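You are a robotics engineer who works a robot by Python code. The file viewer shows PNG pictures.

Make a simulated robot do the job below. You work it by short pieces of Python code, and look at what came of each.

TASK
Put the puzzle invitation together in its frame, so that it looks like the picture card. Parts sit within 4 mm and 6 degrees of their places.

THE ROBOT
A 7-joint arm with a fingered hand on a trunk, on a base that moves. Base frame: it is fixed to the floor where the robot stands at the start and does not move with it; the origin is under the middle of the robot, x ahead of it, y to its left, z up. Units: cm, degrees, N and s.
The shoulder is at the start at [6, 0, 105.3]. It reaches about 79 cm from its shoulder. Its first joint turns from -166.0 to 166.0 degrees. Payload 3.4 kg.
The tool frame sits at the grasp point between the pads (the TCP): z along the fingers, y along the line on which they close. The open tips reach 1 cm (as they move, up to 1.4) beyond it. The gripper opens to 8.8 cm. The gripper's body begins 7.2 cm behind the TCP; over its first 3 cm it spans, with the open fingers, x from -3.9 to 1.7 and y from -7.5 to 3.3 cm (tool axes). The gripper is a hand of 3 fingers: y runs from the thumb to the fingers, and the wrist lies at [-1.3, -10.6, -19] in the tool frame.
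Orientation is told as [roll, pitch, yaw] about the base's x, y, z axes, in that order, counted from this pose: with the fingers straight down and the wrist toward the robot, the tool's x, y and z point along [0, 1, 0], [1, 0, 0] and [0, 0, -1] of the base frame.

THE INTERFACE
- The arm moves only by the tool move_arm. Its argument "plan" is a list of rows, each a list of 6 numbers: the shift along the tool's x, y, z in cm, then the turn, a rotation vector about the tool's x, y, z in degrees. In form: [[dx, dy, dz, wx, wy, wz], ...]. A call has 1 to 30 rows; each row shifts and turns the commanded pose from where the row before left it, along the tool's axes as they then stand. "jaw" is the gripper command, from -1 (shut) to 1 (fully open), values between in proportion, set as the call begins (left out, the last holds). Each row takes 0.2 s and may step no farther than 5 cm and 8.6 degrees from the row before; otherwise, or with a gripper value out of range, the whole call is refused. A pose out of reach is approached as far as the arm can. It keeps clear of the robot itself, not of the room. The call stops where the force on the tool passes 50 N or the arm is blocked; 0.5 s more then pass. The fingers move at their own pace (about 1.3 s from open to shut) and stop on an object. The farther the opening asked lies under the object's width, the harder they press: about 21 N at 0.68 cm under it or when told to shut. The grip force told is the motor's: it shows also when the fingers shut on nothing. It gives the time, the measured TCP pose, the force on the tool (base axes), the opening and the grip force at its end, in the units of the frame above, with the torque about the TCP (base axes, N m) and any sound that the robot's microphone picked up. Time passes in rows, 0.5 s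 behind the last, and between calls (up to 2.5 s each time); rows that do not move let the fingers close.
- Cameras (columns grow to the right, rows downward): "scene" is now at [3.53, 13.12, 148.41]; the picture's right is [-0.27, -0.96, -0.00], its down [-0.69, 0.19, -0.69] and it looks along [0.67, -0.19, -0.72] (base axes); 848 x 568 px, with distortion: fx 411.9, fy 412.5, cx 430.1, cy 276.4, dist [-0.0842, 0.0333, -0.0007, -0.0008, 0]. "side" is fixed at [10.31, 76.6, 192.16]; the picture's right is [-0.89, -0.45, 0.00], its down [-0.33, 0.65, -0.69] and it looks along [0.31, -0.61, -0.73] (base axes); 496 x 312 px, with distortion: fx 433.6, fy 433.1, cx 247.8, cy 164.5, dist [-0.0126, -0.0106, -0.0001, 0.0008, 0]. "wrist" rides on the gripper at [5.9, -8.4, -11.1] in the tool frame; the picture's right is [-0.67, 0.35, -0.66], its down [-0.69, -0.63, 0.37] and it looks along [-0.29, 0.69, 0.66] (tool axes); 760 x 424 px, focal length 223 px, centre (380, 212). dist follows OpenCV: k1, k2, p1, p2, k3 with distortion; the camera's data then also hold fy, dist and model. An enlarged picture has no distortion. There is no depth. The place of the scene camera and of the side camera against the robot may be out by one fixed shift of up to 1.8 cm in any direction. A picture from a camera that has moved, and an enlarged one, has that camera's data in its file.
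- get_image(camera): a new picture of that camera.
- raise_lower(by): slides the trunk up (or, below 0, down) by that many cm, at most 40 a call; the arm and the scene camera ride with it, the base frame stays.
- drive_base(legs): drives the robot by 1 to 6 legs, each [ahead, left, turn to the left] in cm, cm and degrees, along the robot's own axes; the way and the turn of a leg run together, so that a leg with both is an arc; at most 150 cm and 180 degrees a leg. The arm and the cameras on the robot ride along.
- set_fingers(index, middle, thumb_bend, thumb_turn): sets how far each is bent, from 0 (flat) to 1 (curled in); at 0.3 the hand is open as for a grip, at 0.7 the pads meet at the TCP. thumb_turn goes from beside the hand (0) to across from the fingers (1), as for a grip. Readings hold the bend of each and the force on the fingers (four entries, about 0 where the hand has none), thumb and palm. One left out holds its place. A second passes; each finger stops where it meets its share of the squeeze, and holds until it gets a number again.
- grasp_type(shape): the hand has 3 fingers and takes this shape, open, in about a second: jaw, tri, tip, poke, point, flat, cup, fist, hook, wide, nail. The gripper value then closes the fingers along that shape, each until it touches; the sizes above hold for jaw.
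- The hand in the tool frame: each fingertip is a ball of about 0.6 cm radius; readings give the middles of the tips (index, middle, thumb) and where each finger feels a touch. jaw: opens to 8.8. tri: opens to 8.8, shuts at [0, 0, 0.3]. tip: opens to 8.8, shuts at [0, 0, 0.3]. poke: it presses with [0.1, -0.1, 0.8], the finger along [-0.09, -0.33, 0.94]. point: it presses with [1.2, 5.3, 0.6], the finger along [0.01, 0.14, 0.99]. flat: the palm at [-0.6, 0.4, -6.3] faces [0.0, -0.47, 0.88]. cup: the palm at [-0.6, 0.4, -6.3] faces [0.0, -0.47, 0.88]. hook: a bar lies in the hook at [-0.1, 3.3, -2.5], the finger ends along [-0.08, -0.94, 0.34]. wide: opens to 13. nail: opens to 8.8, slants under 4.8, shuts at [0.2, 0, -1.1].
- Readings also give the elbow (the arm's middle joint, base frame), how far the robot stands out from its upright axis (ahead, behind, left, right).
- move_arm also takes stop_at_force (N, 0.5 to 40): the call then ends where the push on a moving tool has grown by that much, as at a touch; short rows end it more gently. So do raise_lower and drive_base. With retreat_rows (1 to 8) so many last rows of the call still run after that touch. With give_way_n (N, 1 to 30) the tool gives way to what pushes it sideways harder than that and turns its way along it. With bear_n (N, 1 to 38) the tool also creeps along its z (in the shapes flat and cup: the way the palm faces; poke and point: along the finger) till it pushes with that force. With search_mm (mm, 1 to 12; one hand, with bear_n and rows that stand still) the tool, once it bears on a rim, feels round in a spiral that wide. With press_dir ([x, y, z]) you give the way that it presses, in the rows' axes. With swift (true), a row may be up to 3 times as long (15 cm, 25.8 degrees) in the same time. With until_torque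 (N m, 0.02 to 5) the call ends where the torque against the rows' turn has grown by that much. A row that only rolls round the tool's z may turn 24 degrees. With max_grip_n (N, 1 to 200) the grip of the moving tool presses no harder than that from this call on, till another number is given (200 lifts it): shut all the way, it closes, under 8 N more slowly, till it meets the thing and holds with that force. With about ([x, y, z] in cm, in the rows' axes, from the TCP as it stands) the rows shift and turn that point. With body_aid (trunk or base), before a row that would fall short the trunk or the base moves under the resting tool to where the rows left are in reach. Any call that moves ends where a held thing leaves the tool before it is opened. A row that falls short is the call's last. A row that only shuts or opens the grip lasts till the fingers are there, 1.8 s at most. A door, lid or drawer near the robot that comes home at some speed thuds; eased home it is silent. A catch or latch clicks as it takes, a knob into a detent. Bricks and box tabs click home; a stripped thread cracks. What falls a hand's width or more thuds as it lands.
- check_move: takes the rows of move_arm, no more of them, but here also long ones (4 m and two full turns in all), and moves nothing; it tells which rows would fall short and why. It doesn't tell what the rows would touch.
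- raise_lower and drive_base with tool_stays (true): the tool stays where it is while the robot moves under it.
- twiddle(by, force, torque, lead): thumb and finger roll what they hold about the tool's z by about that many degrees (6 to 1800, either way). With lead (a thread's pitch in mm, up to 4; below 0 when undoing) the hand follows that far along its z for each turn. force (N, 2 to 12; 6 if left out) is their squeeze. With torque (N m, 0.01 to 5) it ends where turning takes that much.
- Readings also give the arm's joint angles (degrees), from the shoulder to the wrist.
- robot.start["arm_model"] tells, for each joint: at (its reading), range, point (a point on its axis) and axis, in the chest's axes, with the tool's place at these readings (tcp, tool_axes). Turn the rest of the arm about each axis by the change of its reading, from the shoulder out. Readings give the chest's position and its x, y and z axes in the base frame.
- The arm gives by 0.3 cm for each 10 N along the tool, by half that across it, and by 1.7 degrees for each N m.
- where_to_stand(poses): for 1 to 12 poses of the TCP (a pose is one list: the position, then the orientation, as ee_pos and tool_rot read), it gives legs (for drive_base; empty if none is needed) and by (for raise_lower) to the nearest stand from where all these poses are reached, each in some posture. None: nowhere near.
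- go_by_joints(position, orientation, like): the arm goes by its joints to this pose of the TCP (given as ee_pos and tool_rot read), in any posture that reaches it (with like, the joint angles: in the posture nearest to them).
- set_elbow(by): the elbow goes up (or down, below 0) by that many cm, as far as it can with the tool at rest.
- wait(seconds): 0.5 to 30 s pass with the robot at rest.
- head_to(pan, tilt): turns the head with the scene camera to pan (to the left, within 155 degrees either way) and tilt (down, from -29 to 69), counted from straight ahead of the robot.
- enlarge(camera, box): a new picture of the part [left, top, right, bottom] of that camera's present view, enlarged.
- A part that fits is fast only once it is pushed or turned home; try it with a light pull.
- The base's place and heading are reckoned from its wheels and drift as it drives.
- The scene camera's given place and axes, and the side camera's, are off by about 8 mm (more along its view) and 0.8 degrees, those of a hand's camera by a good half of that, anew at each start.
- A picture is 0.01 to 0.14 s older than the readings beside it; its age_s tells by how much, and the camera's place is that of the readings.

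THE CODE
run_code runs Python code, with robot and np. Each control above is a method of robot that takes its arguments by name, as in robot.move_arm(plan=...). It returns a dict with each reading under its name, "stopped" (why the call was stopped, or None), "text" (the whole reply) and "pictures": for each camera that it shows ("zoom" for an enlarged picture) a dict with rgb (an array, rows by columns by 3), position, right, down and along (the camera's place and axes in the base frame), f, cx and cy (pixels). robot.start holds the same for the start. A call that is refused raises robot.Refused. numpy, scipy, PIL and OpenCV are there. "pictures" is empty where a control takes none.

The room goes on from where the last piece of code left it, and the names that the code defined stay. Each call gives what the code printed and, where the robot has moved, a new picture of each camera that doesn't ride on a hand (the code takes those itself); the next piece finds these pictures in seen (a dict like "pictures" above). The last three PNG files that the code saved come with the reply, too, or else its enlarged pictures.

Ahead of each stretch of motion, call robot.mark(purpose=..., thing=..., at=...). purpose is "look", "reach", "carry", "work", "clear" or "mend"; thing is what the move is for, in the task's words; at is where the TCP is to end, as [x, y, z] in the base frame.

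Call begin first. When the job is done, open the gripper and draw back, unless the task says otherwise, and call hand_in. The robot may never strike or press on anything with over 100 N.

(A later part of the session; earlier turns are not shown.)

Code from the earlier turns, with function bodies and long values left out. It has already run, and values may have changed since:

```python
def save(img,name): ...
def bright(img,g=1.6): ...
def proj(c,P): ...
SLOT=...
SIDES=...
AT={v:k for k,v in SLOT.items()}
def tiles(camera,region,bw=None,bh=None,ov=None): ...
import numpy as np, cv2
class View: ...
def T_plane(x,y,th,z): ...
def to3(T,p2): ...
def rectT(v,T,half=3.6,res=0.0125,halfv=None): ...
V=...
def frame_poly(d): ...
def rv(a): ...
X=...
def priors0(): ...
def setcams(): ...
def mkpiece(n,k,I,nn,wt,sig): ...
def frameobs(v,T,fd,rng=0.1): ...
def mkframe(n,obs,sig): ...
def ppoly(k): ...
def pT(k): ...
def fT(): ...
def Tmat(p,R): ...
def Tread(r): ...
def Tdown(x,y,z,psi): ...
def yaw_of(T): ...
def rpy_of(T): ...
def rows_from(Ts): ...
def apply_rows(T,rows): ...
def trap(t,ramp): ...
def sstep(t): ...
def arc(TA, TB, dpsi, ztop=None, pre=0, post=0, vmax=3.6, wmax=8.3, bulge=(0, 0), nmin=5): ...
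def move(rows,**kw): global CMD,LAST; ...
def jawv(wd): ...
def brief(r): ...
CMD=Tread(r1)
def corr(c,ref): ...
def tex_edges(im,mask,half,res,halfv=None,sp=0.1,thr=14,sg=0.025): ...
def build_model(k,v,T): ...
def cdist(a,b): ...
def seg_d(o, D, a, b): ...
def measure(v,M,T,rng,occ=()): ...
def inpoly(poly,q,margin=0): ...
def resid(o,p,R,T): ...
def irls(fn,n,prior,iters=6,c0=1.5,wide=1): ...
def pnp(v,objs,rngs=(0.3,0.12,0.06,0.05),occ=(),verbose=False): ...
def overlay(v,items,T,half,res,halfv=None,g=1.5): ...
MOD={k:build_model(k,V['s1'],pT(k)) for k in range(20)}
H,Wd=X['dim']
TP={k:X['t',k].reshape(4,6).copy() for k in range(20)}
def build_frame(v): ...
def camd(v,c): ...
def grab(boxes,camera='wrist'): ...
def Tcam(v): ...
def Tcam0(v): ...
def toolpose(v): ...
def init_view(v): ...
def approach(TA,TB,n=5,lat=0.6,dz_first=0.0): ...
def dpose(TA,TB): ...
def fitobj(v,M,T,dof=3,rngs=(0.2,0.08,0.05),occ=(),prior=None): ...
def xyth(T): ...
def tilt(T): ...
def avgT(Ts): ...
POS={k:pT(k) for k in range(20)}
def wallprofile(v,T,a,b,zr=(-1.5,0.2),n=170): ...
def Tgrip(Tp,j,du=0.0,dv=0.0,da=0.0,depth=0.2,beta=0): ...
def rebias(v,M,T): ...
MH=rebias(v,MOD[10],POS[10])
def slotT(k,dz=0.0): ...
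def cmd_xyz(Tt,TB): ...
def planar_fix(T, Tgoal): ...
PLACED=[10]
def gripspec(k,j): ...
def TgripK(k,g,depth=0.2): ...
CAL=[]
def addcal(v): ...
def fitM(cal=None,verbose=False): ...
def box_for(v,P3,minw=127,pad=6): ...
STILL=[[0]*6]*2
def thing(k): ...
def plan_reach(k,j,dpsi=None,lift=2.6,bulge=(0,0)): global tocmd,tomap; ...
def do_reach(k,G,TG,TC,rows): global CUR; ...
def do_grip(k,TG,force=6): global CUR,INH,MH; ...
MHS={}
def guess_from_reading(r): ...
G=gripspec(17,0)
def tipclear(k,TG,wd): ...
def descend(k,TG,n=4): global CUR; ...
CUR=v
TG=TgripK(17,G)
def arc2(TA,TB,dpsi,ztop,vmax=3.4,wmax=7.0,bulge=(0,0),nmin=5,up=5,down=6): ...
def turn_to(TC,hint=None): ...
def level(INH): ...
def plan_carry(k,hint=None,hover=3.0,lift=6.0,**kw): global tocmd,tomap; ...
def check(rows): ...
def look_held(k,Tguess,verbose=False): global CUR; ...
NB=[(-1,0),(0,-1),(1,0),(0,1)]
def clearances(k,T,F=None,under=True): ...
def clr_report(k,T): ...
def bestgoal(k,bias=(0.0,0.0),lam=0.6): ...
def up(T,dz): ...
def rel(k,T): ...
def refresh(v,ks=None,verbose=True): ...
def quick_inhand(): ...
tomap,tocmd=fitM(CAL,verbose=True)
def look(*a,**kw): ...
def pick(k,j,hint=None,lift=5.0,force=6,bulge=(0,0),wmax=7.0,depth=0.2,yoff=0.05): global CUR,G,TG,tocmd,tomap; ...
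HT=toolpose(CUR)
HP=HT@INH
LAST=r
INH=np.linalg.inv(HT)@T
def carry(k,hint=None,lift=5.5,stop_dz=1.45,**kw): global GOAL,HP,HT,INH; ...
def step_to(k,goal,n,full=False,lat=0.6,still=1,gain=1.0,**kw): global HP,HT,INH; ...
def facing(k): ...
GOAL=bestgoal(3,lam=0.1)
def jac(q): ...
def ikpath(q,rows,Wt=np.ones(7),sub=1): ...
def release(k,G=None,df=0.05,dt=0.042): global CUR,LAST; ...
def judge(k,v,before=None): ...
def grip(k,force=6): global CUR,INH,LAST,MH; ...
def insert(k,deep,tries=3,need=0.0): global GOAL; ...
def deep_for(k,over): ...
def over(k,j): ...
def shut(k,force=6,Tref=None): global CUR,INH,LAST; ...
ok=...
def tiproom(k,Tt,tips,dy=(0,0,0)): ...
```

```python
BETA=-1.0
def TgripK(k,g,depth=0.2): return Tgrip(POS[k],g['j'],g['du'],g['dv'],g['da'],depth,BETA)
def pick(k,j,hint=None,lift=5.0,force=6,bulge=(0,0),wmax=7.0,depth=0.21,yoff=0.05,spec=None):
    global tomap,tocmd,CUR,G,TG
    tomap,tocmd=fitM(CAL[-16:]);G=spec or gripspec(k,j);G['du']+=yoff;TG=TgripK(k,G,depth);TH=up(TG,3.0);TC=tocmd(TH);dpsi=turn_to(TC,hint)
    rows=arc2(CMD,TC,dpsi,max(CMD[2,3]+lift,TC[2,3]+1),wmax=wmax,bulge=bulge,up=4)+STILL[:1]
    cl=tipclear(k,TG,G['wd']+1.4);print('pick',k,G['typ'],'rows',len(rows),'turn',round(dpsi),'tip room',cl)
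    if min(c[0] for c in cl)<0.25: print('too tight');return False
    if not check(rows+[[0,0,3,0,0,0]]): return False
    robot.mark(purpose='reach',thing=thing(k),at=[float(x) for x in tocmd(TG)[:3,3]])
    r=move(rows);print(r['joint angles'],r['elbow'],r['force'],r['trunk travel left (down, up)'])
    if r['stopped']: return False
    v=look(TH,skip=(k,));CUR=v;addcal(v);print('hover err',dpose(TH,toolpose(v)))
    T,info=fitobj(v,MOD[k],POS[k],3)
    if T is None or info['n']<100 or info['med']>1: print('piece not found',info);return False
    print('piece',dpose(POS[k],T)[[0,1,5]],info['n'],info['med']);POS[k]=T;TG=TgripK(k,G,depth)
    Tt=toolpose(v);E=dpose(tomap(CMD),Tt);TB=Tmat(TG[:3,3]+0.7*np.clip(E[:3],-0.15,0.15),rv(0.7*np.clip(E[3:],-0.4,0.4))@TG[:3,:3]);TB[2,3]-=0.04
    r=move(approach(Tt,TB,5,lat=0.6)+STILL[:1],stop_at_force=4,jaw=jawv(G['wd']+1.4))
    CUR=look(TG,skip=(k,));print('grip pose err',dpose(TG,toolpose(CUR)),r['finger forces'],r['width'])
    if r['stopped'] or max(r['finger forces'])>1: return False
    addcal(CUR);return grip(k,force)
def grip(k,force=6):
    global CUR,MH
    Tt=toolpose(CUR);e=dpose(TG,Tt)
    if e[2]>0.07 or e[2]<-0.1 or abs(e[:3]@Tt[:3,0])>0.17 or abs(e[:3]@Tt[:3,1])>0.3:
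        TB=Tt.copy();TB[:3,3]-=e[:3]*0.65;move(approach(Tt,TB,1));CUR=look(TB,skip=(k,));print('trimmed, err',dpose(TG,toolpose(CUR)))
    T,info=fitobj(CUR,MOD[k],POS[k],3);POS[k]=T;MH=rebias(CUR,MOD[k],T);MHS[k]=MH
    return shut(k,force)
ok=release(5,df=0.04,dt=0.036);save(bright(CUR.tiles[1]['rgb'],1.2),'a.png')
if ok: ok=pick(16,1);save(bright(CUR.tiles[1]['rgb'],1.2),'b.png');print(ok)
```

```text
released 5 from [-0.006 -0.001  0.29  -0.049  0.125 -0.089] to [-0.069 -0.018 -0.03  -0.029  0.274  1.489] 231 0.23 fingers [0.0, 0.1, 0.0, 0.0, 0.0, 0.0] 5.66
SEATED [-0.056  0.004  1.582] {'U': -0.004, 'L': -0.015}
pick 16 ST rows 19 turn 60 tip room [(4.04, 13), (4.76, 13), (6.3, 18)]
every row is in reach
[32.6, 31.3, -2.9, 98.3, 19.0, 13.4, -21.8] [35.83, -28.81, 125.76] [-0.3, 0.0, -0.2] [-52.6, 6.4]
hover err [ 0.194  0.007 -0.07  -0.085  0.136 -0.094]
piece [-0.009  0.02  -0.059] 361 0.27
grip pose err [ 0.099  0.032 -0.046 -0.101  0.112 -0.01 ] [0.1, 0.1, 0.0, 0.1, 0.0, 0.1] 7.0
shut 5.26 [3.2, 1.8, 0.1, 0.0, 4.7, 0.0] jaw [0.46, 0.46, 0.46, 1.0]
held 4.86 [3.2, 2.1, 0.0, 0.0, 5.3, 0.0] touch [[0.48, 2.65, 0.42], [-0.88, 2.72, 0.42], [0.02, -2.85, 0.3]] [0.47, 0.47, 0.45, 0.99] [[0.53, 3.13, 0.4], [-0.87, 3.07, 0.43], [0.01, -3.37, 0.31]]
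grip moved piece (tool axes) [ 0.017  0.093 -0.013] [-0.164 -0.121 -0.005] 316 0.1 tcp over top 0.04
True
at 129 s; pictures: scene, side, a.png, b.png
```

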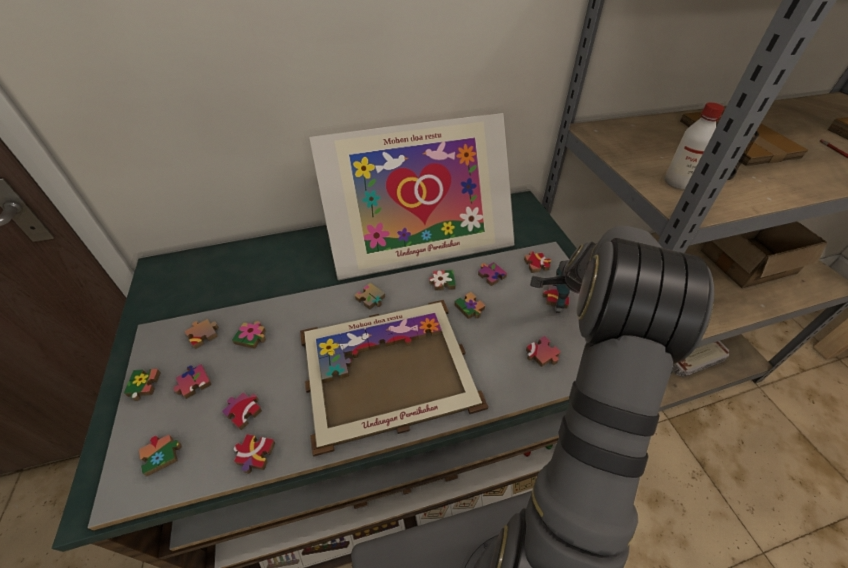

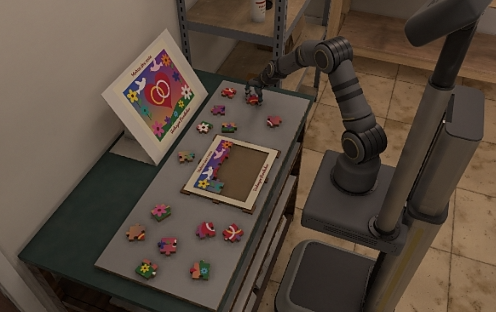

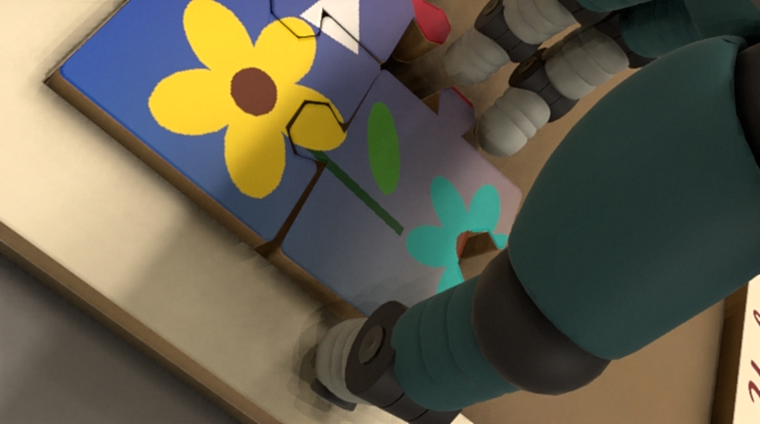

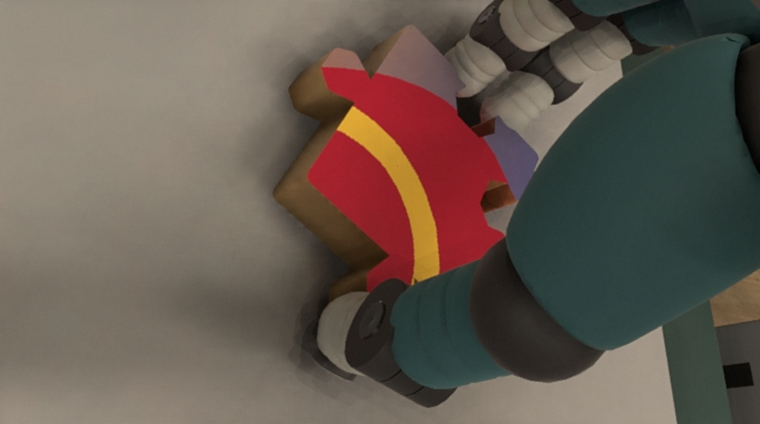

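```python
def scene_check(update=False,skip=(),show='s.png'):
    c=robot.get_image(camera='scene')['pictures']['scene'];v0=View([c],'scene')
    v0.p=v0.p0+V['s1'].p-V['s1'].p0+SOFF;v0.R=V['s1'].R@V['s1'].R0.T@v0.R0
    q=proj(camd(v0,c),to3(POS['f'],frame_poly(X['fd'])[1]));l,t=q.min(0)-4;r_,b=q.max(0)+4
    tl=tiles('scene',[l,t,r_,b]);v=View(tl,'scene');v.p=v0.p;v.R=v0.R
    pnp(v,[('f',MOD['f'],POS['f'])],(0.5,0.3,0.15,0.08,0.05))
    pnp(v,[(j,MOD[j],POS[j]) for j in POS if j not in PLACED and j not in skip],(0.06,0.05))
    for j in PLACED:
        T,info=fitobj(v,MOD[j],POS[j],3,(0.12,0.06,0.04))
        if T is None: continue
        print(j,SLOT[j],'had',rel(j,POS[j])[[0,1,5]],'scene',rel(j,T)[[0,1,5]],info['n'],info['med'])
        if update and info['n']>200 and info['med']<0.6: POS[j]=T
    save(bright(rectT(v,up(POS['f'],0.5),11.8,0.02,14),1.6),show);return v
SOFF=np.zeros(3)
vs=scene_check(skip=(16,))
RIM=True
g_=bestgoal(16,lam=0.1);print(rel(16,g_)[[0,1,5]],clr_report(16,g_))
```

```text
10 (0, 0) had [-0.016  0.036 -0.497] scene [-0.007  0.041 -0.335] 404 0.21
17 (0, 1) had [-0.018  0.049  0.717] scene [0.004 0.044 0.798] 449 0.2
15 (0, 2) had [-0.004 -0.018 -0.792] scene [ 0.006 -0.015 -0.831] 334 0.53
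19 (0, 3) had [-0.028 -0.    -0.346] scene [-0.026  0.006 -0.39 ] 425 0.4
3 (0, 4) had [-0.044  0.018 -0.61 ] scene [-0.038  0.034 -0.271] 510 0.18
5 (1, 0) had [-0.056  0.004  1.582] scene [-0.041  0.002  1.671] 471 0.35
[ 0.009 -0.002  0.562] {'U': 0.015, 'L': 0.012}
at 129 s; pictures: s.png
```

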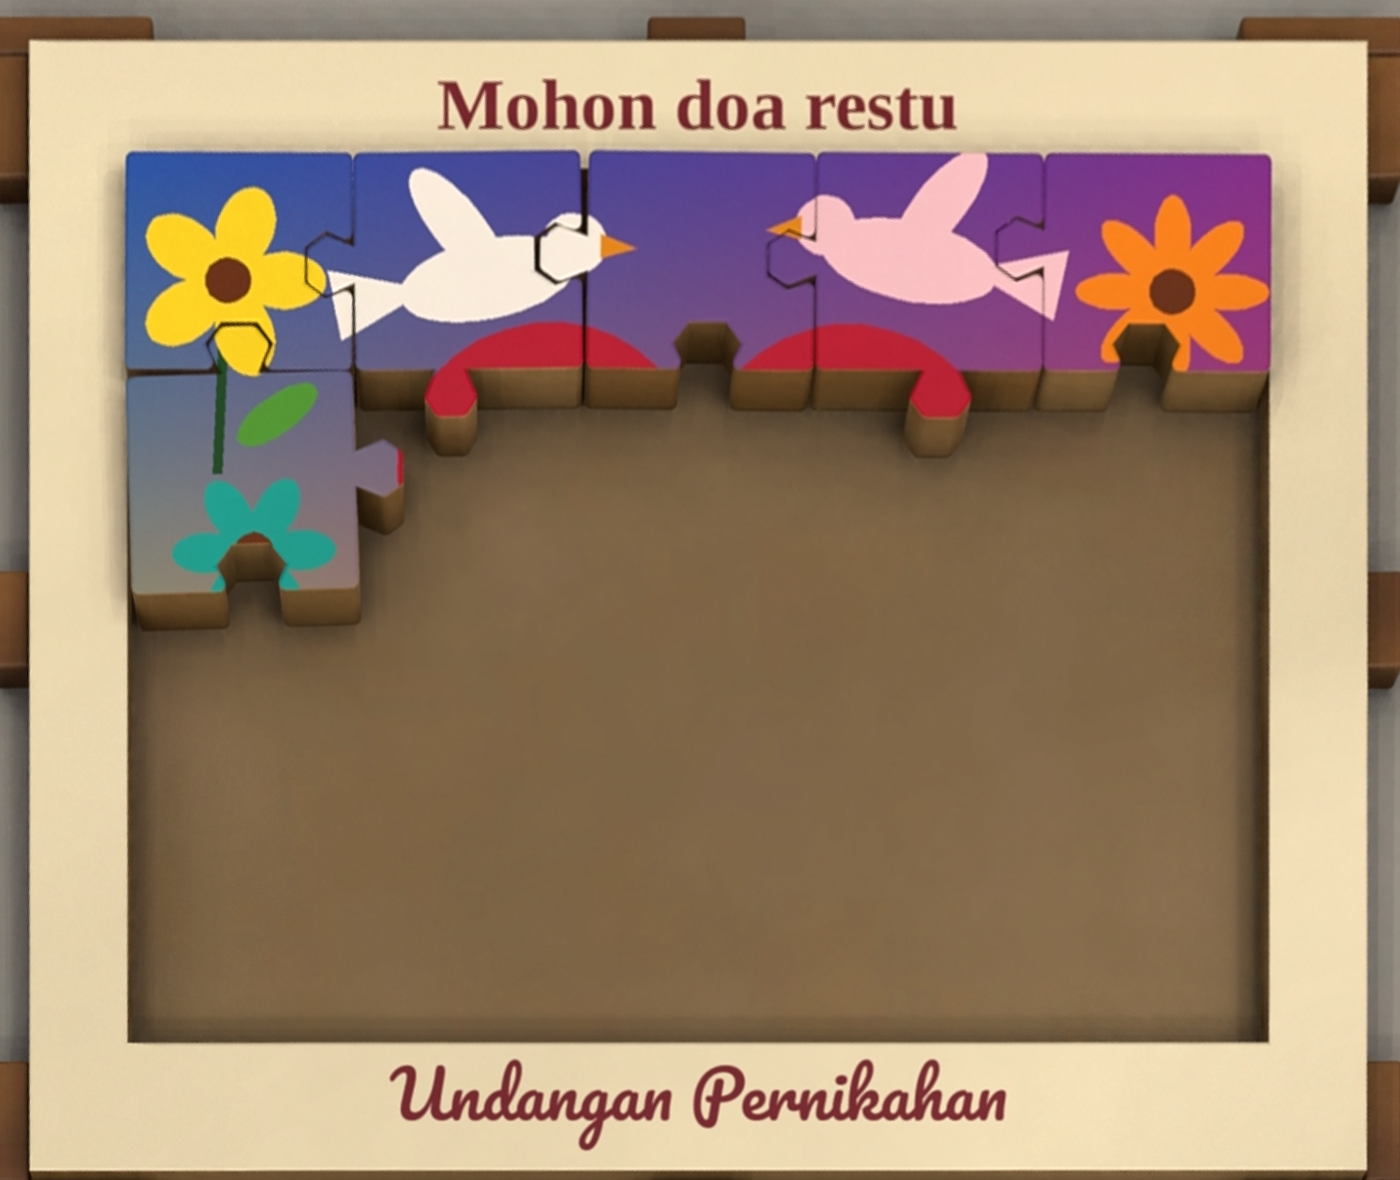

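```python
def deep_for(k,ov):
    wide=LAST['bend'][1]<0.5;lim=[]
    for q,o in (([-0.92,3.0,1.03 if wide else 1.06],ov[0]),([0,-3.3,0.96],ov[1])):
        z=(HT@np.r_[q,1])[2]-HP[2,3];lim.append(-z+{'p':0,'r':-0.5,'-':-1.2}[o])
    return max(max(lim)+0.02,0.15)
LAM=0.03
def carry(k,hint=None,lift=5.5,stop_dz=1.42,**kw):
    global HT,HP,GOAL,INH
    TB,TC,rows,dpsi=plan_carry(k,hint,hover=3.0,lift=lift,**kw);print('carry rows',len(rows),'turn',round(dpsi))
    if not check(rows+[[0,0,2.6,0,0,0]]): return False
    robot.mark(purpose='carry',thing=thing(k),at=[float(x) for x in tocmd(slotT(k,0.6)@np.linalg.inv(INH))[:3,3]])
    r=move(rows);print(r['joint angles'],r['elbow'],r['finger forces'],r['trunk travel left (down, up)'])
    if r['stopped']: return False
    v,HT,HP,info=look_held(k,TB);addcal(v);E=dpose(TB,HT);print('hover err',E,'slip',dpose(HT@INH,HP),info['n'],info['med'])
    if info['med']>0.7 or tilt(HP)>6: return False
    INH=np.linalg.inv(HT)@HP;refresh(v)
    GOAL=bestgoal(k,lam=LAM);print('goal',rel(k,GOAL)[[0,1,5]],clr_report(k,GOAL))
    g=up(GOAL,stop_dz);g=Tmat(g[:3,3]+0.65*np.clip(E[:3],-0.15,0.15)*[1,1,0.5],rv(0.5*np.clip(E[3:],-0.4,0.4))@g[:3,:3])
    r=step_to(k,g,4,full=True,stop_at_force=3);return not r['stopped']
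for j in PLACED:
    T,info=fitobj(vs,MOD[j],POS[j],3,(0.12,0.06,0.04));POS[j]=avgT([T,POS[j]])
ok=carry(16)
if ok:
    d=deep_for(16,over(16,1));print(over(16,1),d);ok=insert(16,d);print(ok);refresh(CUR);print(clr_report(16,HP))
save(bright(CUR.tiles[1]['rgb'],1.2),'b.png')
```

```text
carry rows 23 turn 122
every row is in reach
[36.5, 41.0, 50.7, 99.5, 9.2, 49.5, -92.6] [39.01, -28.5, 123.23] [3.1, 2.0, 0.0, 0.0, 5.2, 0.0] [-52.6, 6.4]
hover err [ 0.011  0.146  0.028 -0.165 -0.127 -0.045] slip [-0.004  0.007 -0.028  0.161 -0.17  -0.086] 258 0.14
   update 19 [-0.027  0.003 -0.368] -> [-0.036 -0.014 -0.363] 194 0.54
goal [ 0.02  -0.003  0.618] {'U': 0.015, 'L': 0.012}
cmd [ 0.025 -0.057 -1.57  -0.08   0.234  0.727] exec err [ 0.061 -0.106 -0.019  0.194  0.241 -0.255] slip [-0.001 -0.005  0.006  0.058  0.041  0.019]
   piece vs slot [ 0.085 -0.025  1.418  0.192  0.2    0.359] clr {'U': -0.056, 'L': -0.005} F [-0.4, 0.3, 0.6] [3.1, 1.9, 5.2] 0.13 262
p- 0.95522693899952
cmd [-0.043  0.009 -0.108  0.     0.     0.181] exec err [-0.011  0.014 -0.042 -0.02  -0.024  0.252] slip [ 0.     0.001 -0.001 -0.001 -0.005 -0.005]
   piece vs slot [0.031 0.003 1.267 0.167 0.175 0.787] clr {'U': 0.012, 'L': 0.014} F [-0.2, 1.1, -0.3] [3.1, 1.9, 5.2] 0.12 258
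cmd [-0.003 -0.005 -0.312  0.     0.     0.   ] exec err [-0.01  -0.009 -0.01   0.005 -0.011  0.059] slip [-0.001 -0.003  0.002 -0.006 -0.031 -0.005]
   piece vs slot [ 0.016 -0.012  0.948  0.161  0.134  0.841] clr {'U': 0.025, 'L': -0.002} F [-0.3, 0.5, 0.1] [3.2, 2.2, 5.2] 0.12 255
True
   update 5 [-0.049  0.003  1.627] -> [-0.042  0.019  1.101] 155 0.63
{'U': 0.025, 'L': 0.013}
at 137 s; pictures: scene, side, b.png
```

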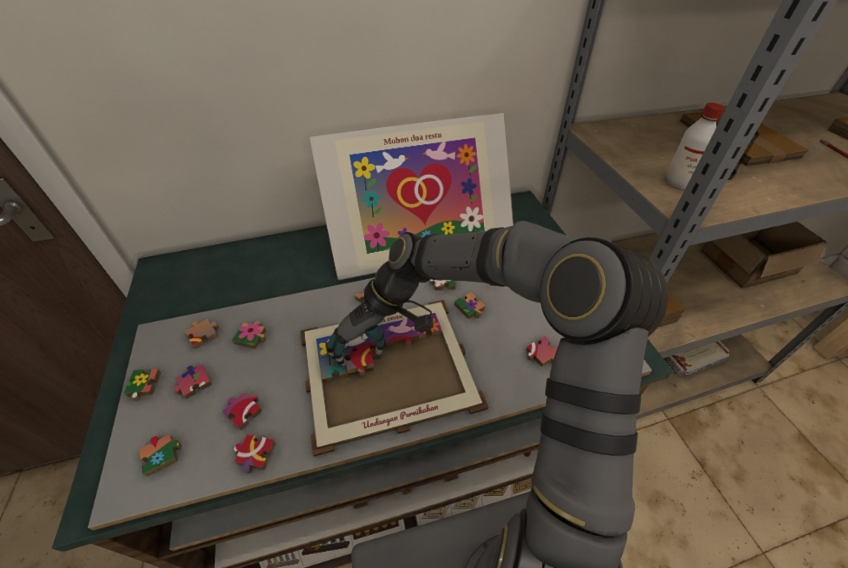

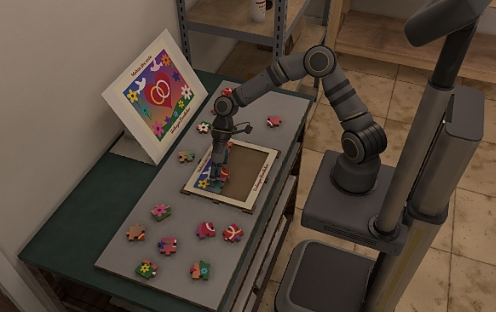

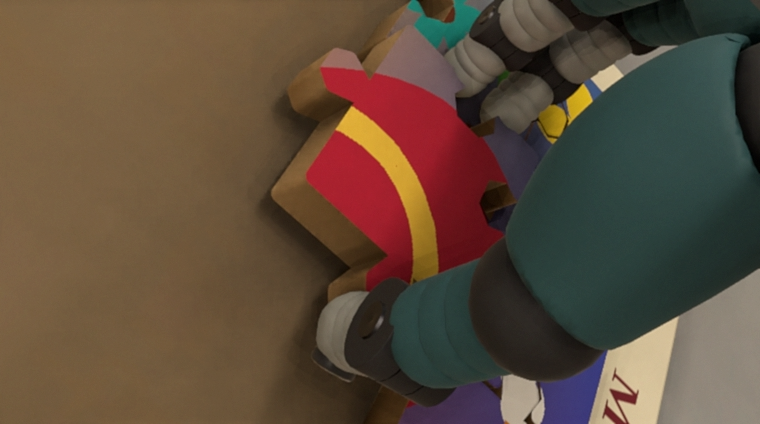

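```python
def snug(k,tgt=(0.005,0.005,0),tol=0.04,gain=0.8,n=1):
    for i in range(n):
        e=rel(k,HP);d=max(abs(e[0]-tgt[0]),abs(e[1]-tgt[1]))+abs(e[5]-tgt[2])*0.039*0.7
        if d<tol: return True
        r=step_to(k,slotT(k,e[2])@T_plane(tgt[0],tgt[1],tgt[2],0),1,lat=1,gain=gain);refresh(CUR)
    return False
snug(16,(0.0,0.01,-0.1))
print(clr_report(16,HP))
if rel(16,HP)[2]<1.08 and np.abs(rel(16,HP)[:2]).max()<0.06: ok=release(16)
save(bright(CUR.tiles[1]['rgb'],1.2),'b.png')
```

```text
cmd [-0.016  0.012 -0.    -0.    -0.    -0.941] exec err [ 0.019 -0.019 -0.009  0.034 -0.009 -0.06 ] slip [-0.    -0.003  0.     0.021 -0.084  0.007]
   piece vs slot [ 0.023 -0.02   0.939  0.207  0.034 -0.152] clr {'U': -0.018, 'L': 0.014} F [0.4, -0.1, 0.7] [3.3, 3.1, 5.2] 0.14 254
   update 5 [-0.042  0.019  1.101] -> [-0.003  0.03   0.6  ] 157 0.63
{'U': -0.018, 'L': 0.027}
released 16 from [ 0.023 -0.02   0.939  0.207  0.034 -0.152] to [ 0.006  0.006  0.019 -0.092 -0.001  0.125] 279 0.12 fingers [0.0, 1.3, 0.1, 0.1, 0.0, 0.0] 5.97
   update 5 [-0.003  0.03   0.6  ] -> [0.016 0.018 0.502] 212 0.6
SEATED [0.011 0.022 0.175] {'U': 0.006, 'L': 0.014}
at 140 s; pictures: scene, side, b.png
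```

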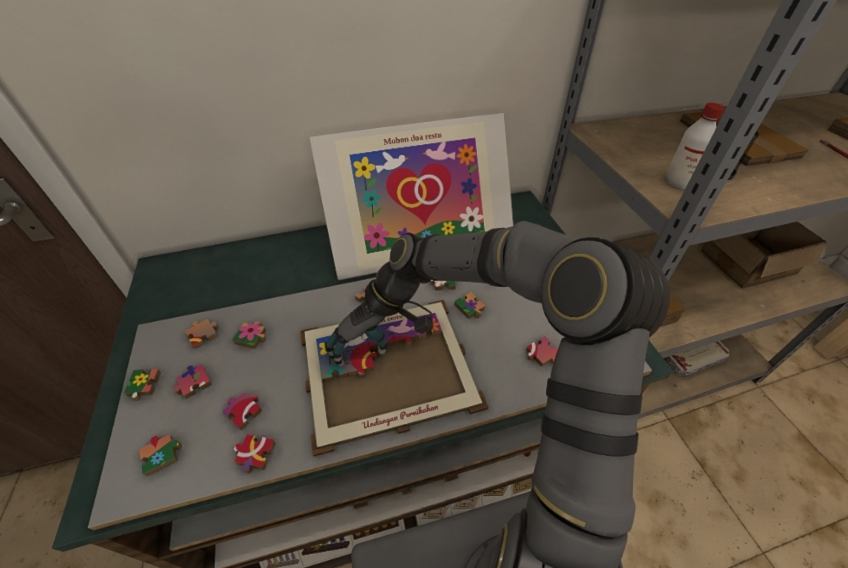

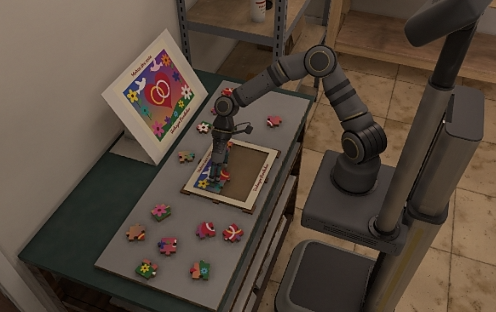

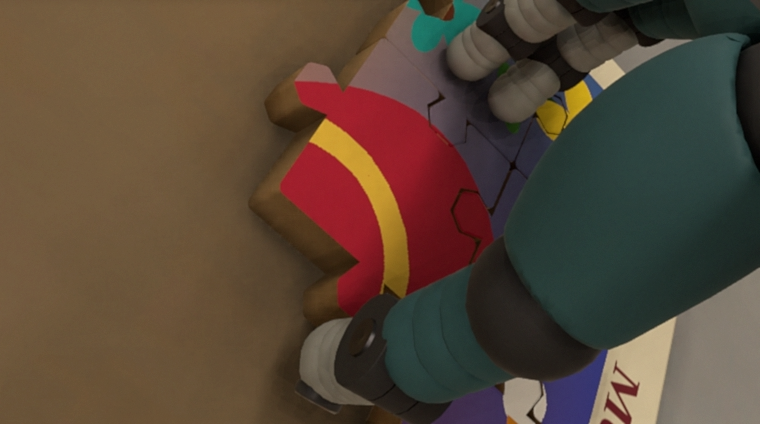

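```python
def stepspec(k,j,finger='index'):
    # one finger on the tab's end, the other on the flat beside it
    tp=TP[k];half=(H if j%2==0 else Wd)/2;sF=tp[j][0];t=SIDES[k][(j+2)%4];sT=-tp[(j+2)%4][0]
    dv=sF-0.52-0.06 if finger=='index' else sF+0.92+0.06
    if t=='S': print('thumb from the socket edge',round(abs(dv-sT)-tp[(j+2)%4][1],2))
    return dict(j=j,du=0.475+0.1,dv=dv,da=0.0,wd=2*half+0.95,typ='t'+t)
def deep_for(k,ov):
    wide=LAST['bend'][1]<0.5;lim=[]
    for q,o in (([-0.92,3.0,1.06 if wide else 1.08],ov[0]),([0,-3.3,0.97],ov[1])):
        z=(HT@np.r_[q,1])[2]-HP[2,3];lim.append(-z+{'p':0,'r':-0.5,'-':-1.2}[o])
    return max(max(lim)+0.02,0.15)
ok=pick(8,3,spec=stepspec(8,3));save(bright(CUR.tiles[1]['rgb'],1.2),'b.png');print(ok)
```

```text
thumb from the socket edge 0.43
pick 8 tS rows 12 turn -27 tip room [(2.33, 6), (0.94, 6), (4.45, 'f')]
every row is in reach
[3.4, 20.6, 45.8, 123.4, 21.6, 8.8, -50.0] [32.82, -18.18, 128.83] [1.1, -0.7, -0.8] [-52.6, 6.4]
numpy/_core/fromnumeric.py:3860: RuntimeWarning: Mean of empty slice.
  return _methods._mean(a, axis=axis, dtype=dtype,
numpy/_core/_methods.py:144: RuntimeWarning: invalid value encountered in scalar divide
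  ret = ret.dtype.type(ret / rcount)
hover err [-0.062 -0.15  -0.083 -0.048 -0.014  0.022]
piece [-0.015 -0.005  0.014] 477 0.45
grip pose err [-0.028 -0.031  0.014  0.036 -0.071 -0.047] [0.0, 0.2, 0.0, 0.0, 0.1, 0.0] 7.2
shut 4.84 [2.2, 1.8, 0.1, 0.0, 4.2, 0.1] jaw [0.47, 0.55, 0.45, 1.0]
held 4.92 [2.2, 2.2, 0.0, 0.0, 4.5, 0.1] touch [[0.47, 2.72, 0.41], [-0.81, 1.82, 0.3], [0.0, -2.79, 0.35]] [0.47, 0.56, 0.47, 0.99] [[0.53, 3.13, 0.43], [-0.92, 2.13, 0.39], [0.06, -3.34, 0.3]]
grip moved piece (tool axes) [ 0.042  0.024 -0.03 ] [-0.495 -0.35  -1.156] 441 0.09 tcp over top 0.087
True
at 148 s; pictures: scene, side, b.png
```

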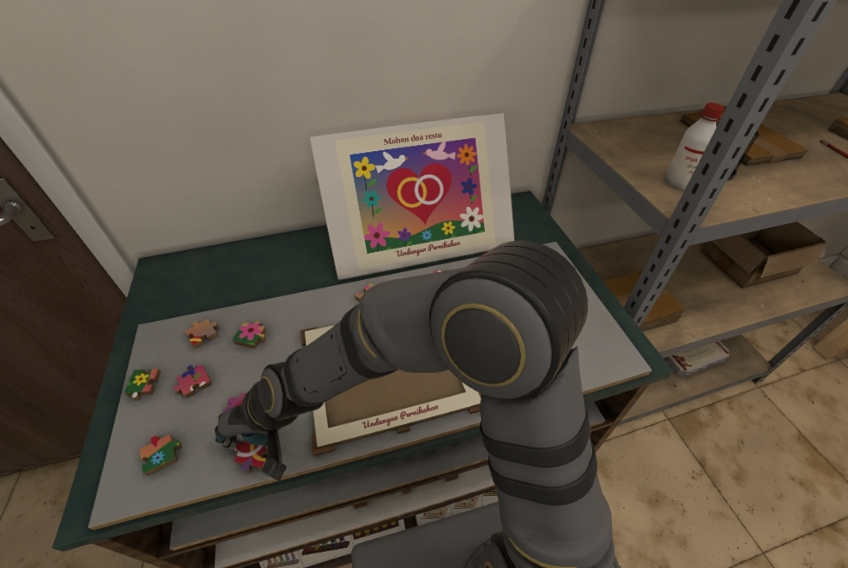

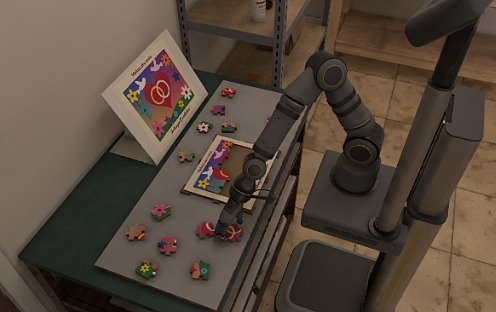

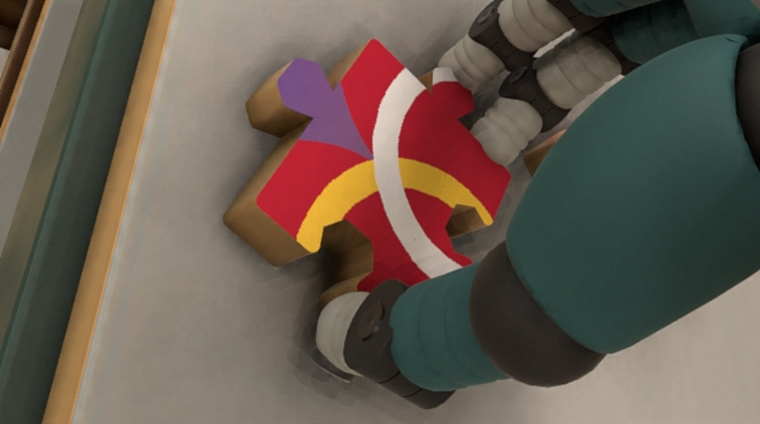

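```python
_measure=measure
def measure(*a,**kw):
    o=_measure(*a,**kw);return o if o is not None and len(o['P'])>=8 else None
def place(k,j,hint=None,**kw):
    if not carry(k,hint,**kw): return False
    d=deep_for(k,over(k,j));print('over',over(k,j),'depth',round(d,2));ok=insert(k,d);refresh(CUR);print(ok,clr_report(k,HP));return ok
ok=place(8,3,-154,lift=7.5,wmax=6.5)
save(bright(CUR.tiles[1]['rgb'],1.2),'b.png')
```

```text
carry rows 29 turn -153
every row is in reach
[-24.6, 30.1, 2.5, 99.1, -37.7, 72.9, 133.7] [35.65, -13.31, 126.29] [2.2, 2.2, 0.1, 0.1, 4.5, 0.0] [-52.6, 6.4]
hover err [ 0.055 -0.026  0.043  0.105 -0.288 -0.294] slip [-0.008 -0.003 -0.033 -0.058  0.438  0.2  ] 305 0.12
   update 10 [-0.011  0.039 -0.416] -> [0.013 0.044 0.043] 308 0.4
   update 17 [-0.007  0.047  0.758] -> [ 0.033  0.032 -0.215] 447 0.32
   update 19 [-0.036 -0.014 -0.363] -> [-0.03   0.006 -0.409] 389 0.55
goal [-0.001  0.016 -0.371] {'U': 0.032, 'L': 0.032}
cmd [-0.024  0.034 -1.583  0.006 -0.293 -0.425] exec err [-0.032  0.002 -0.043 -0.222  0.377 -0.011] slip [ 0.002  0.005  0.006  0.031  0.008 -0.005]
   piece vs slot [ 0.003  0.005  1.392 -0.114  0.253 -0.534] clr {'U': 0.018, 'L': 0.033} F [-0.2, 0.0, 0.0] [2.1, 2.2, 4.5] 0.14 301
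over -p depth 0.97
cmd [-0.     0.006 -0.425  0.     0.     0.   ] exec err [ 0.029 -0.029  0.048  0.002  0.008  0.011] slip [ 0.002  0.011  0.015  0.074 -0.16   0.022]
   piece vs slot [ 0.033 -0.009  1.03  -0.053  0.095 -0.501] clr {'U': -0.006, 'L': 0.008} F [-0.5, 0.5, -0.3] [2.2, 2.2, 4.4] 0.15 299
   update 15 [ 0.001 -0.016 -0.812] -> [ 0.009 -0.024 -0.494] 222 0.26
True {'U': 0.015, 'L': 0.008}
at 156 s; pictures: scene, side, b.png
```

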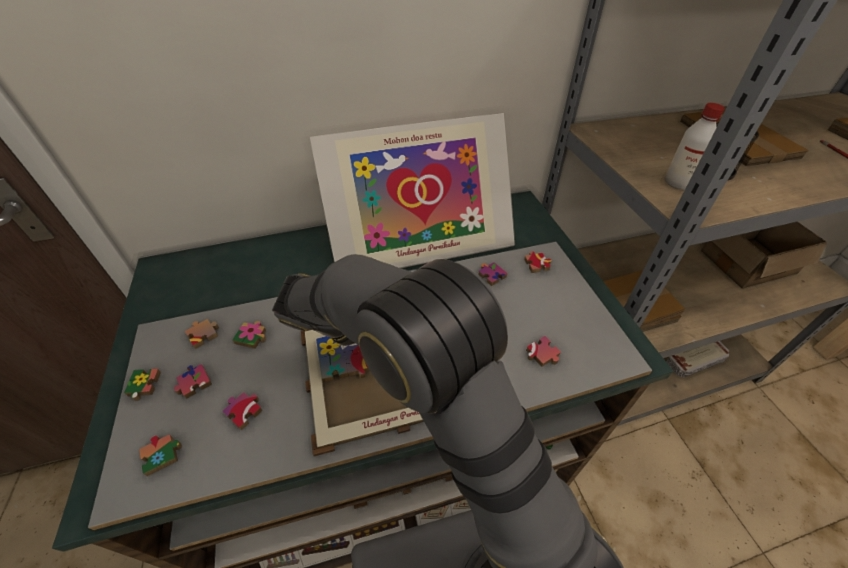

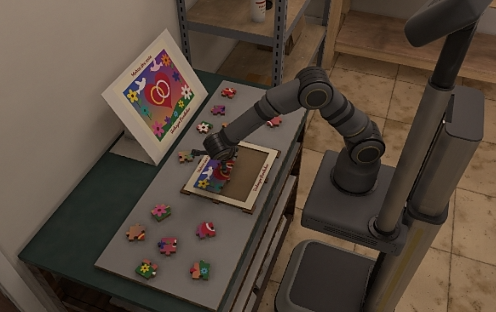

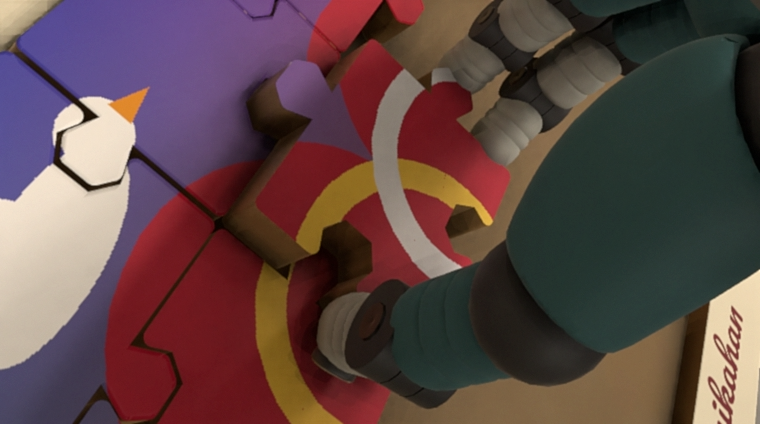

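```python
def snug(k,j,tgt=(0.005,0.005,0),tol=0.045,gain=0.8):
    e=rel(k,HP);d=max(abs(e[0]-tgt[0]),abs(e[1]-tgt[1]))+abs(e[5]-tgt[2])*0.039*0.7;z=deep_for(k,over(k,j))
    if d<tol and e[2]<1.06: return True
    r=step_to(k,slotT(k,min(e[2],z+0.01))@T_plane(tgt[0],tgt[1],tgt[2],0),1,lat=1,gain=gain);refresh(CUR);return False
def ready(k):
    e=rel(k,HP);c=clr_report(k,HP);r_,c_=SLOT[k]
    rim=[c['ULDR'[j]] for j in range(4) if (r_+NB[j][0],c_+NB[j][1]) not in AT]
    ok=e[2]<1.08 and np.abs(e[:2]).max()<0.07 and abs(e[5])<0.9 and (e[2]<0.62 or min(rim+[1])>0.02)
    print('ready',ok,e,c);return ok
snug(8,3)
ok=ready(8) and release(8);save(bright(CUR.tiles[1]['rgb'],1.2),'a.png')
if ok: ok=pick(6,3,spec=stepspec(6,3,'middle'),lift=6.5,wmax=6.5);save(bright(CUR.tiles[1]['rgb'],1.2),'b.png');print(ok)
```

```text
ready True [ 0.033 -0.009  1.03  -0.053  0.095 -0.501] {'U': 0.015, 'L': 0.008}
released 8 from [ 0.033 -0.009  1.03  -0.053  0.095 -0.501] to [-0.004  0.026  0.083  0.373 -0.189  0.11 ] 316 0.22 fingers [0.0, 0.0, 0.1, 0.0, 0.1, 0.1] 6.1
NOT SEATED
at 157 s; pictures: scene, side, a.png
```

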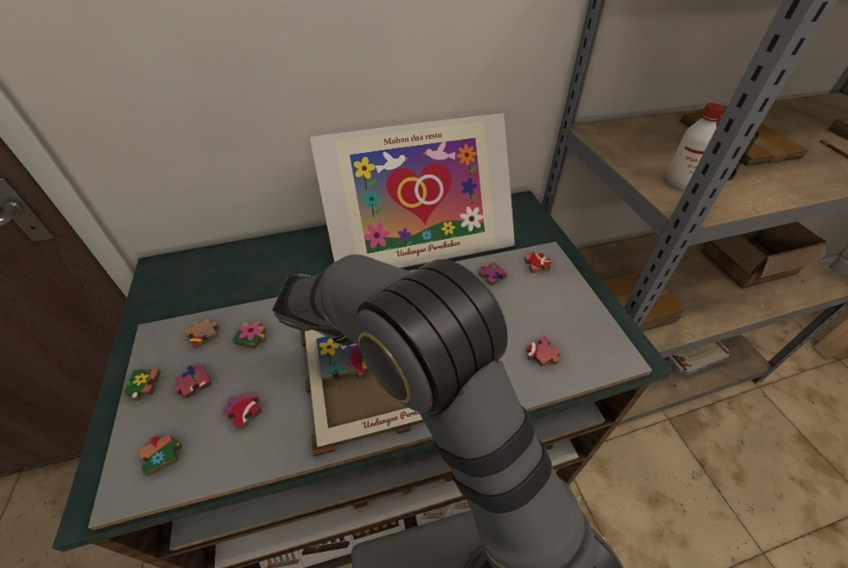

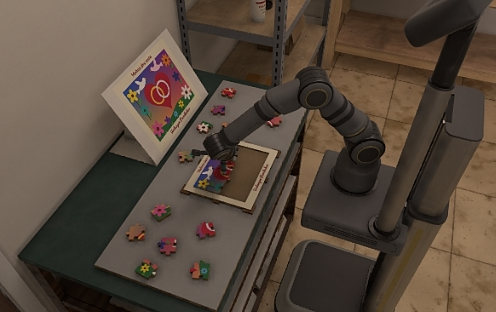

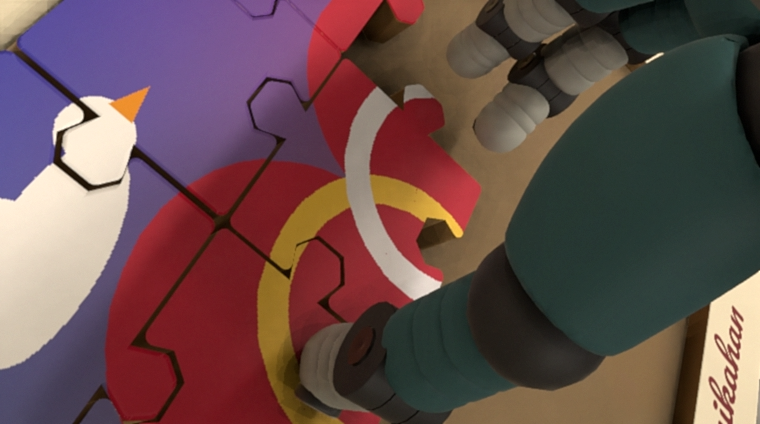

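```python
def freeM(k,M):
    # drop outline points that face a laid neighbour (the dark joint line confuses them)
    r_,c_=SLOT[k];keep=np.ones(len(M['P']),bool);Q=to3(slotT(k),M['P']+M['N']*0.15)
    for j in range(4):
        nb=AT.get((r_+NB[j][0],c_+NB[j][1]))
        if nb in PLACED:
            u=(Q-slotT(nb)[:3,3])@slotT(nb)[:3,:2];keep&=~(M['out']&inpoly(MOD[nb]['poly'],u,0.03))
    return {a:(b[keep] if a in('P','N','out','ci','co') else b) for a,b in M.items()}
for nm,M in(('MH',MH),('free MH',freeM(8,MH)),('free MOD',freeM(8,MOD[8]))):
    for dof in(6,3):
        T,info=fitobj(CUR,M,slotT(8),dof,(0.15,0.08,0.05));print(nm,dof,rel(8,T),info)
for j in (16,15,17):
    T,info=fitobj(CUR,MOD[j],POS[j],6,(0.08,0.05));print(j,rel(j,T),info)
save(overlay(CUR,[],slotT(8),5,0.01,6,1.3),'a.png')
```

```text
MH 6 [-0.004  0.026  0.084  0.374 -0.188  0.11 ] {'n': 316, 'med': 0.22, 'sg': array([0.003, 0.009, 0.012, 0.083, 0.1  , 0.032])}
MH 3 [-0.032 -0.034  0.     0.     0.     0.151] {'n': 316, 'med': 0.26, 'sg': array([0.001, 0.001, 0.029])}
free MH 6 [-0.017  0.     0.046  0.161 -0.283  0.157] {'n': 224, 'med': 0.13, 'sg': array([0.006, 0.017, 0.023, 0.119, 0.124, 0.04 ])}
free MH 3 [-0.034 -0.034  0.     0.     0.     0.168] {'n': 223, 'med': 0.16, 'sg': array([0.001, 0.001, 0.033])}
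free MOD 6 [-0.023 -0.014  0.027  0.073 -0.114  0.107] {'n': 264, 'med': 0.22, 'sg': array([0.005, 0.014, 0.019, 0.105, 0.092, 0.04 ])}
free MOD 3 [-0.032 -0.033  0.     0.     0.     0.091] {'n': 265, 'med': 0.24, 'sg': array([0.001, 0.001, 0.03 ])}
16 [ 0.     0.008  0.007 -0.071  0.023 -0.23 ] {'n': 306, 'med': 0.35, 'sg': array([0.003, 0.003, 0.008, 0.113, 0.108, 0.038])}
15 [ 0.01  -0.028  0.002  0.173  0.182 -0.361] {'n': 291, 'med': 0.25, 'sg': array([0.001, 0.005, 0.008, 0.081, 0.09 , 0.03 ])}
17 [ 0.036  0.039  0.019 -0.056 -0.171 -0.202] {'n': 447, 'med': 0.28, 'sg': array([0.001, 0.002, 0.005, 0.093, 0.103, 0.023])}
at 157 s; pictures: a.png
```

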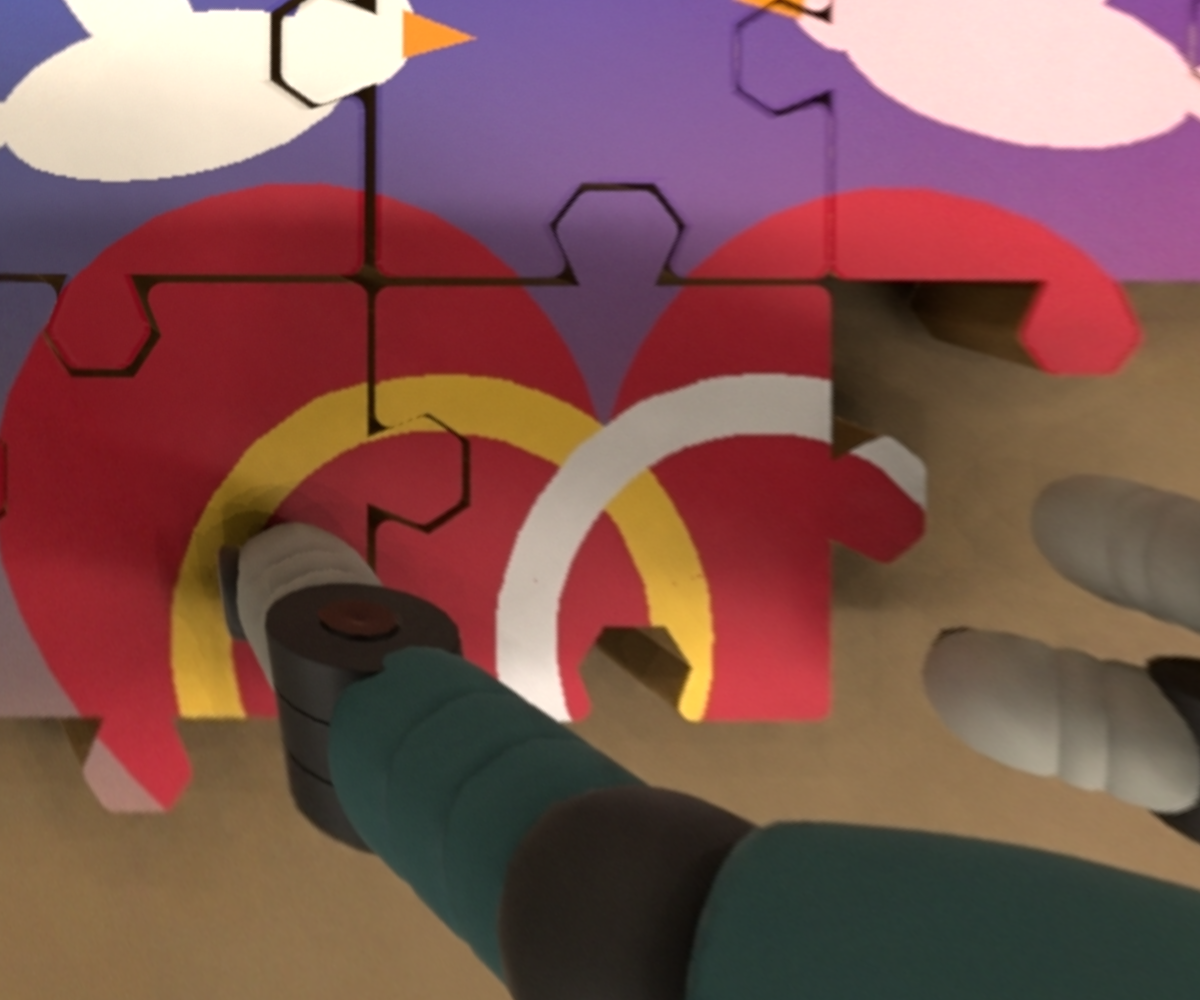

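```python
def judge(k,v,before=None):
    best=None
    for dz in (0,0.35,0.7):
        T6,i6=fitobj(v,MH,up(T_plane(*xyth(HP),slotT(k)[2,3]),dz),6,(0.3,0.15,0.08,0.05),prior=[0.5,0.5,0.5,6,6,3])
        if T6 is not None and (best is None or i6['n']/(0.3+i6['med'])>best[1]['n']/(0.3+best[1]['med'])): best=(T6,i6)
    T6,i6=best;e=rel(k,T6);print('released',k,'from',before,'to',e,i6['n'],i6['med'],'fingers',LAST['finger forces'],LAST['width'])
    T3,i3=fitobj(v,MH,T_plane(*xyth(T6),slotT(k)[2,3]),3,(0.2,0.1,0.05))
    seated=abs(e[2])<0.13 and np.abs(e[3:5]).max()<1.2 and i3['med']<max(0.4,1.5*i6['med'])
    if seated:
        POS[k]=T3;refresh(v)
        print('SEATED',rel(k,POS[k])[[0,1,5]],i3['med'],clr_report(k,POS[k]))
        if k not in PLACED: PLACED.append(k)
    else: POS[k]=T6;print('NOT SEATED')
    return seated
ok=judge(8,CUR)
if ok: ok=pick(6,3,spec=stepspec(6,3,'middle'),lift=6.5,wmax=6.5);save(bright(CUR.tiles[1]['rgb'],1.2),'b.png');print(ok)
```

```text
released 8 from None to [-0.004  0.026  0.083  0.373 -0.189  0.11 ] 316 0.22 fingers [0.0, 0.0, 0.1, 0.0, 0.1, 0.1] 6.1
   update 16 [0.011 0.022 0.175] -> [-0.002  0.006 -0.25 ] 303 0.35
SEATED [-0.032 -0.034  0.151] 0.27 {'U': 0.012, 'L': 0.013}
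thumb from the socket edge 0.48
pick 6 tS rows 25 turn 127 tip room [(3.66, 4), (3.44, 4), (8.57, 'f')]
every row is in reach
[-24.2, 25.6, 22.1, 109.6, -54.9, 13.1, 52.8] [33.36, -13.22, 127.3] [-0.5, -0.5, 0.2] [-52.6, 6.4]
hover err [ 0.029 -0.071  0.104  0.213 -0.064 -0.269]
piece [ 0.007 -0.012 -0.031] 252 0.38
grip pose err [ 0.003 -0.043  0.03   0.234 -0.07  -0.092] [0.0, 0.0, 0.1, 0.0, 0.1, 0.0] 7.11
shut 5.59 [0.0, 0.3, 0.1, 0.0, 0.3, 0.1] jaw [0.46, 0.47, 0.44, 0.99]
shut 4.68 [2.5, 0.7, 0.0, 0.1, 3.2, 0.0] jaw [0.57, 0.48, 0.45, 0.99]
held 3.95 [3.5, 2.0, 0.0, 0.1, 5.3, 0.0] touch [[0.53, 1.64, 0.36], [-0.89, 2.62, 0.25], [0.0, -2.9, 0.37]] [0.57, 0.48, 0.46, 0.99] [[0.44, 1.96, 0.38], [-0.89, 3.03, 0.24], [-0.04, -3.4, 0.26]]
grip moved piece (tool axes) [-0.021 -0.036 -0.005] [ 0.179  0.037 -0.408] 170 0.13 tcp over top 0.151
True
at 168 s; pictures: scene, side, b.png
```

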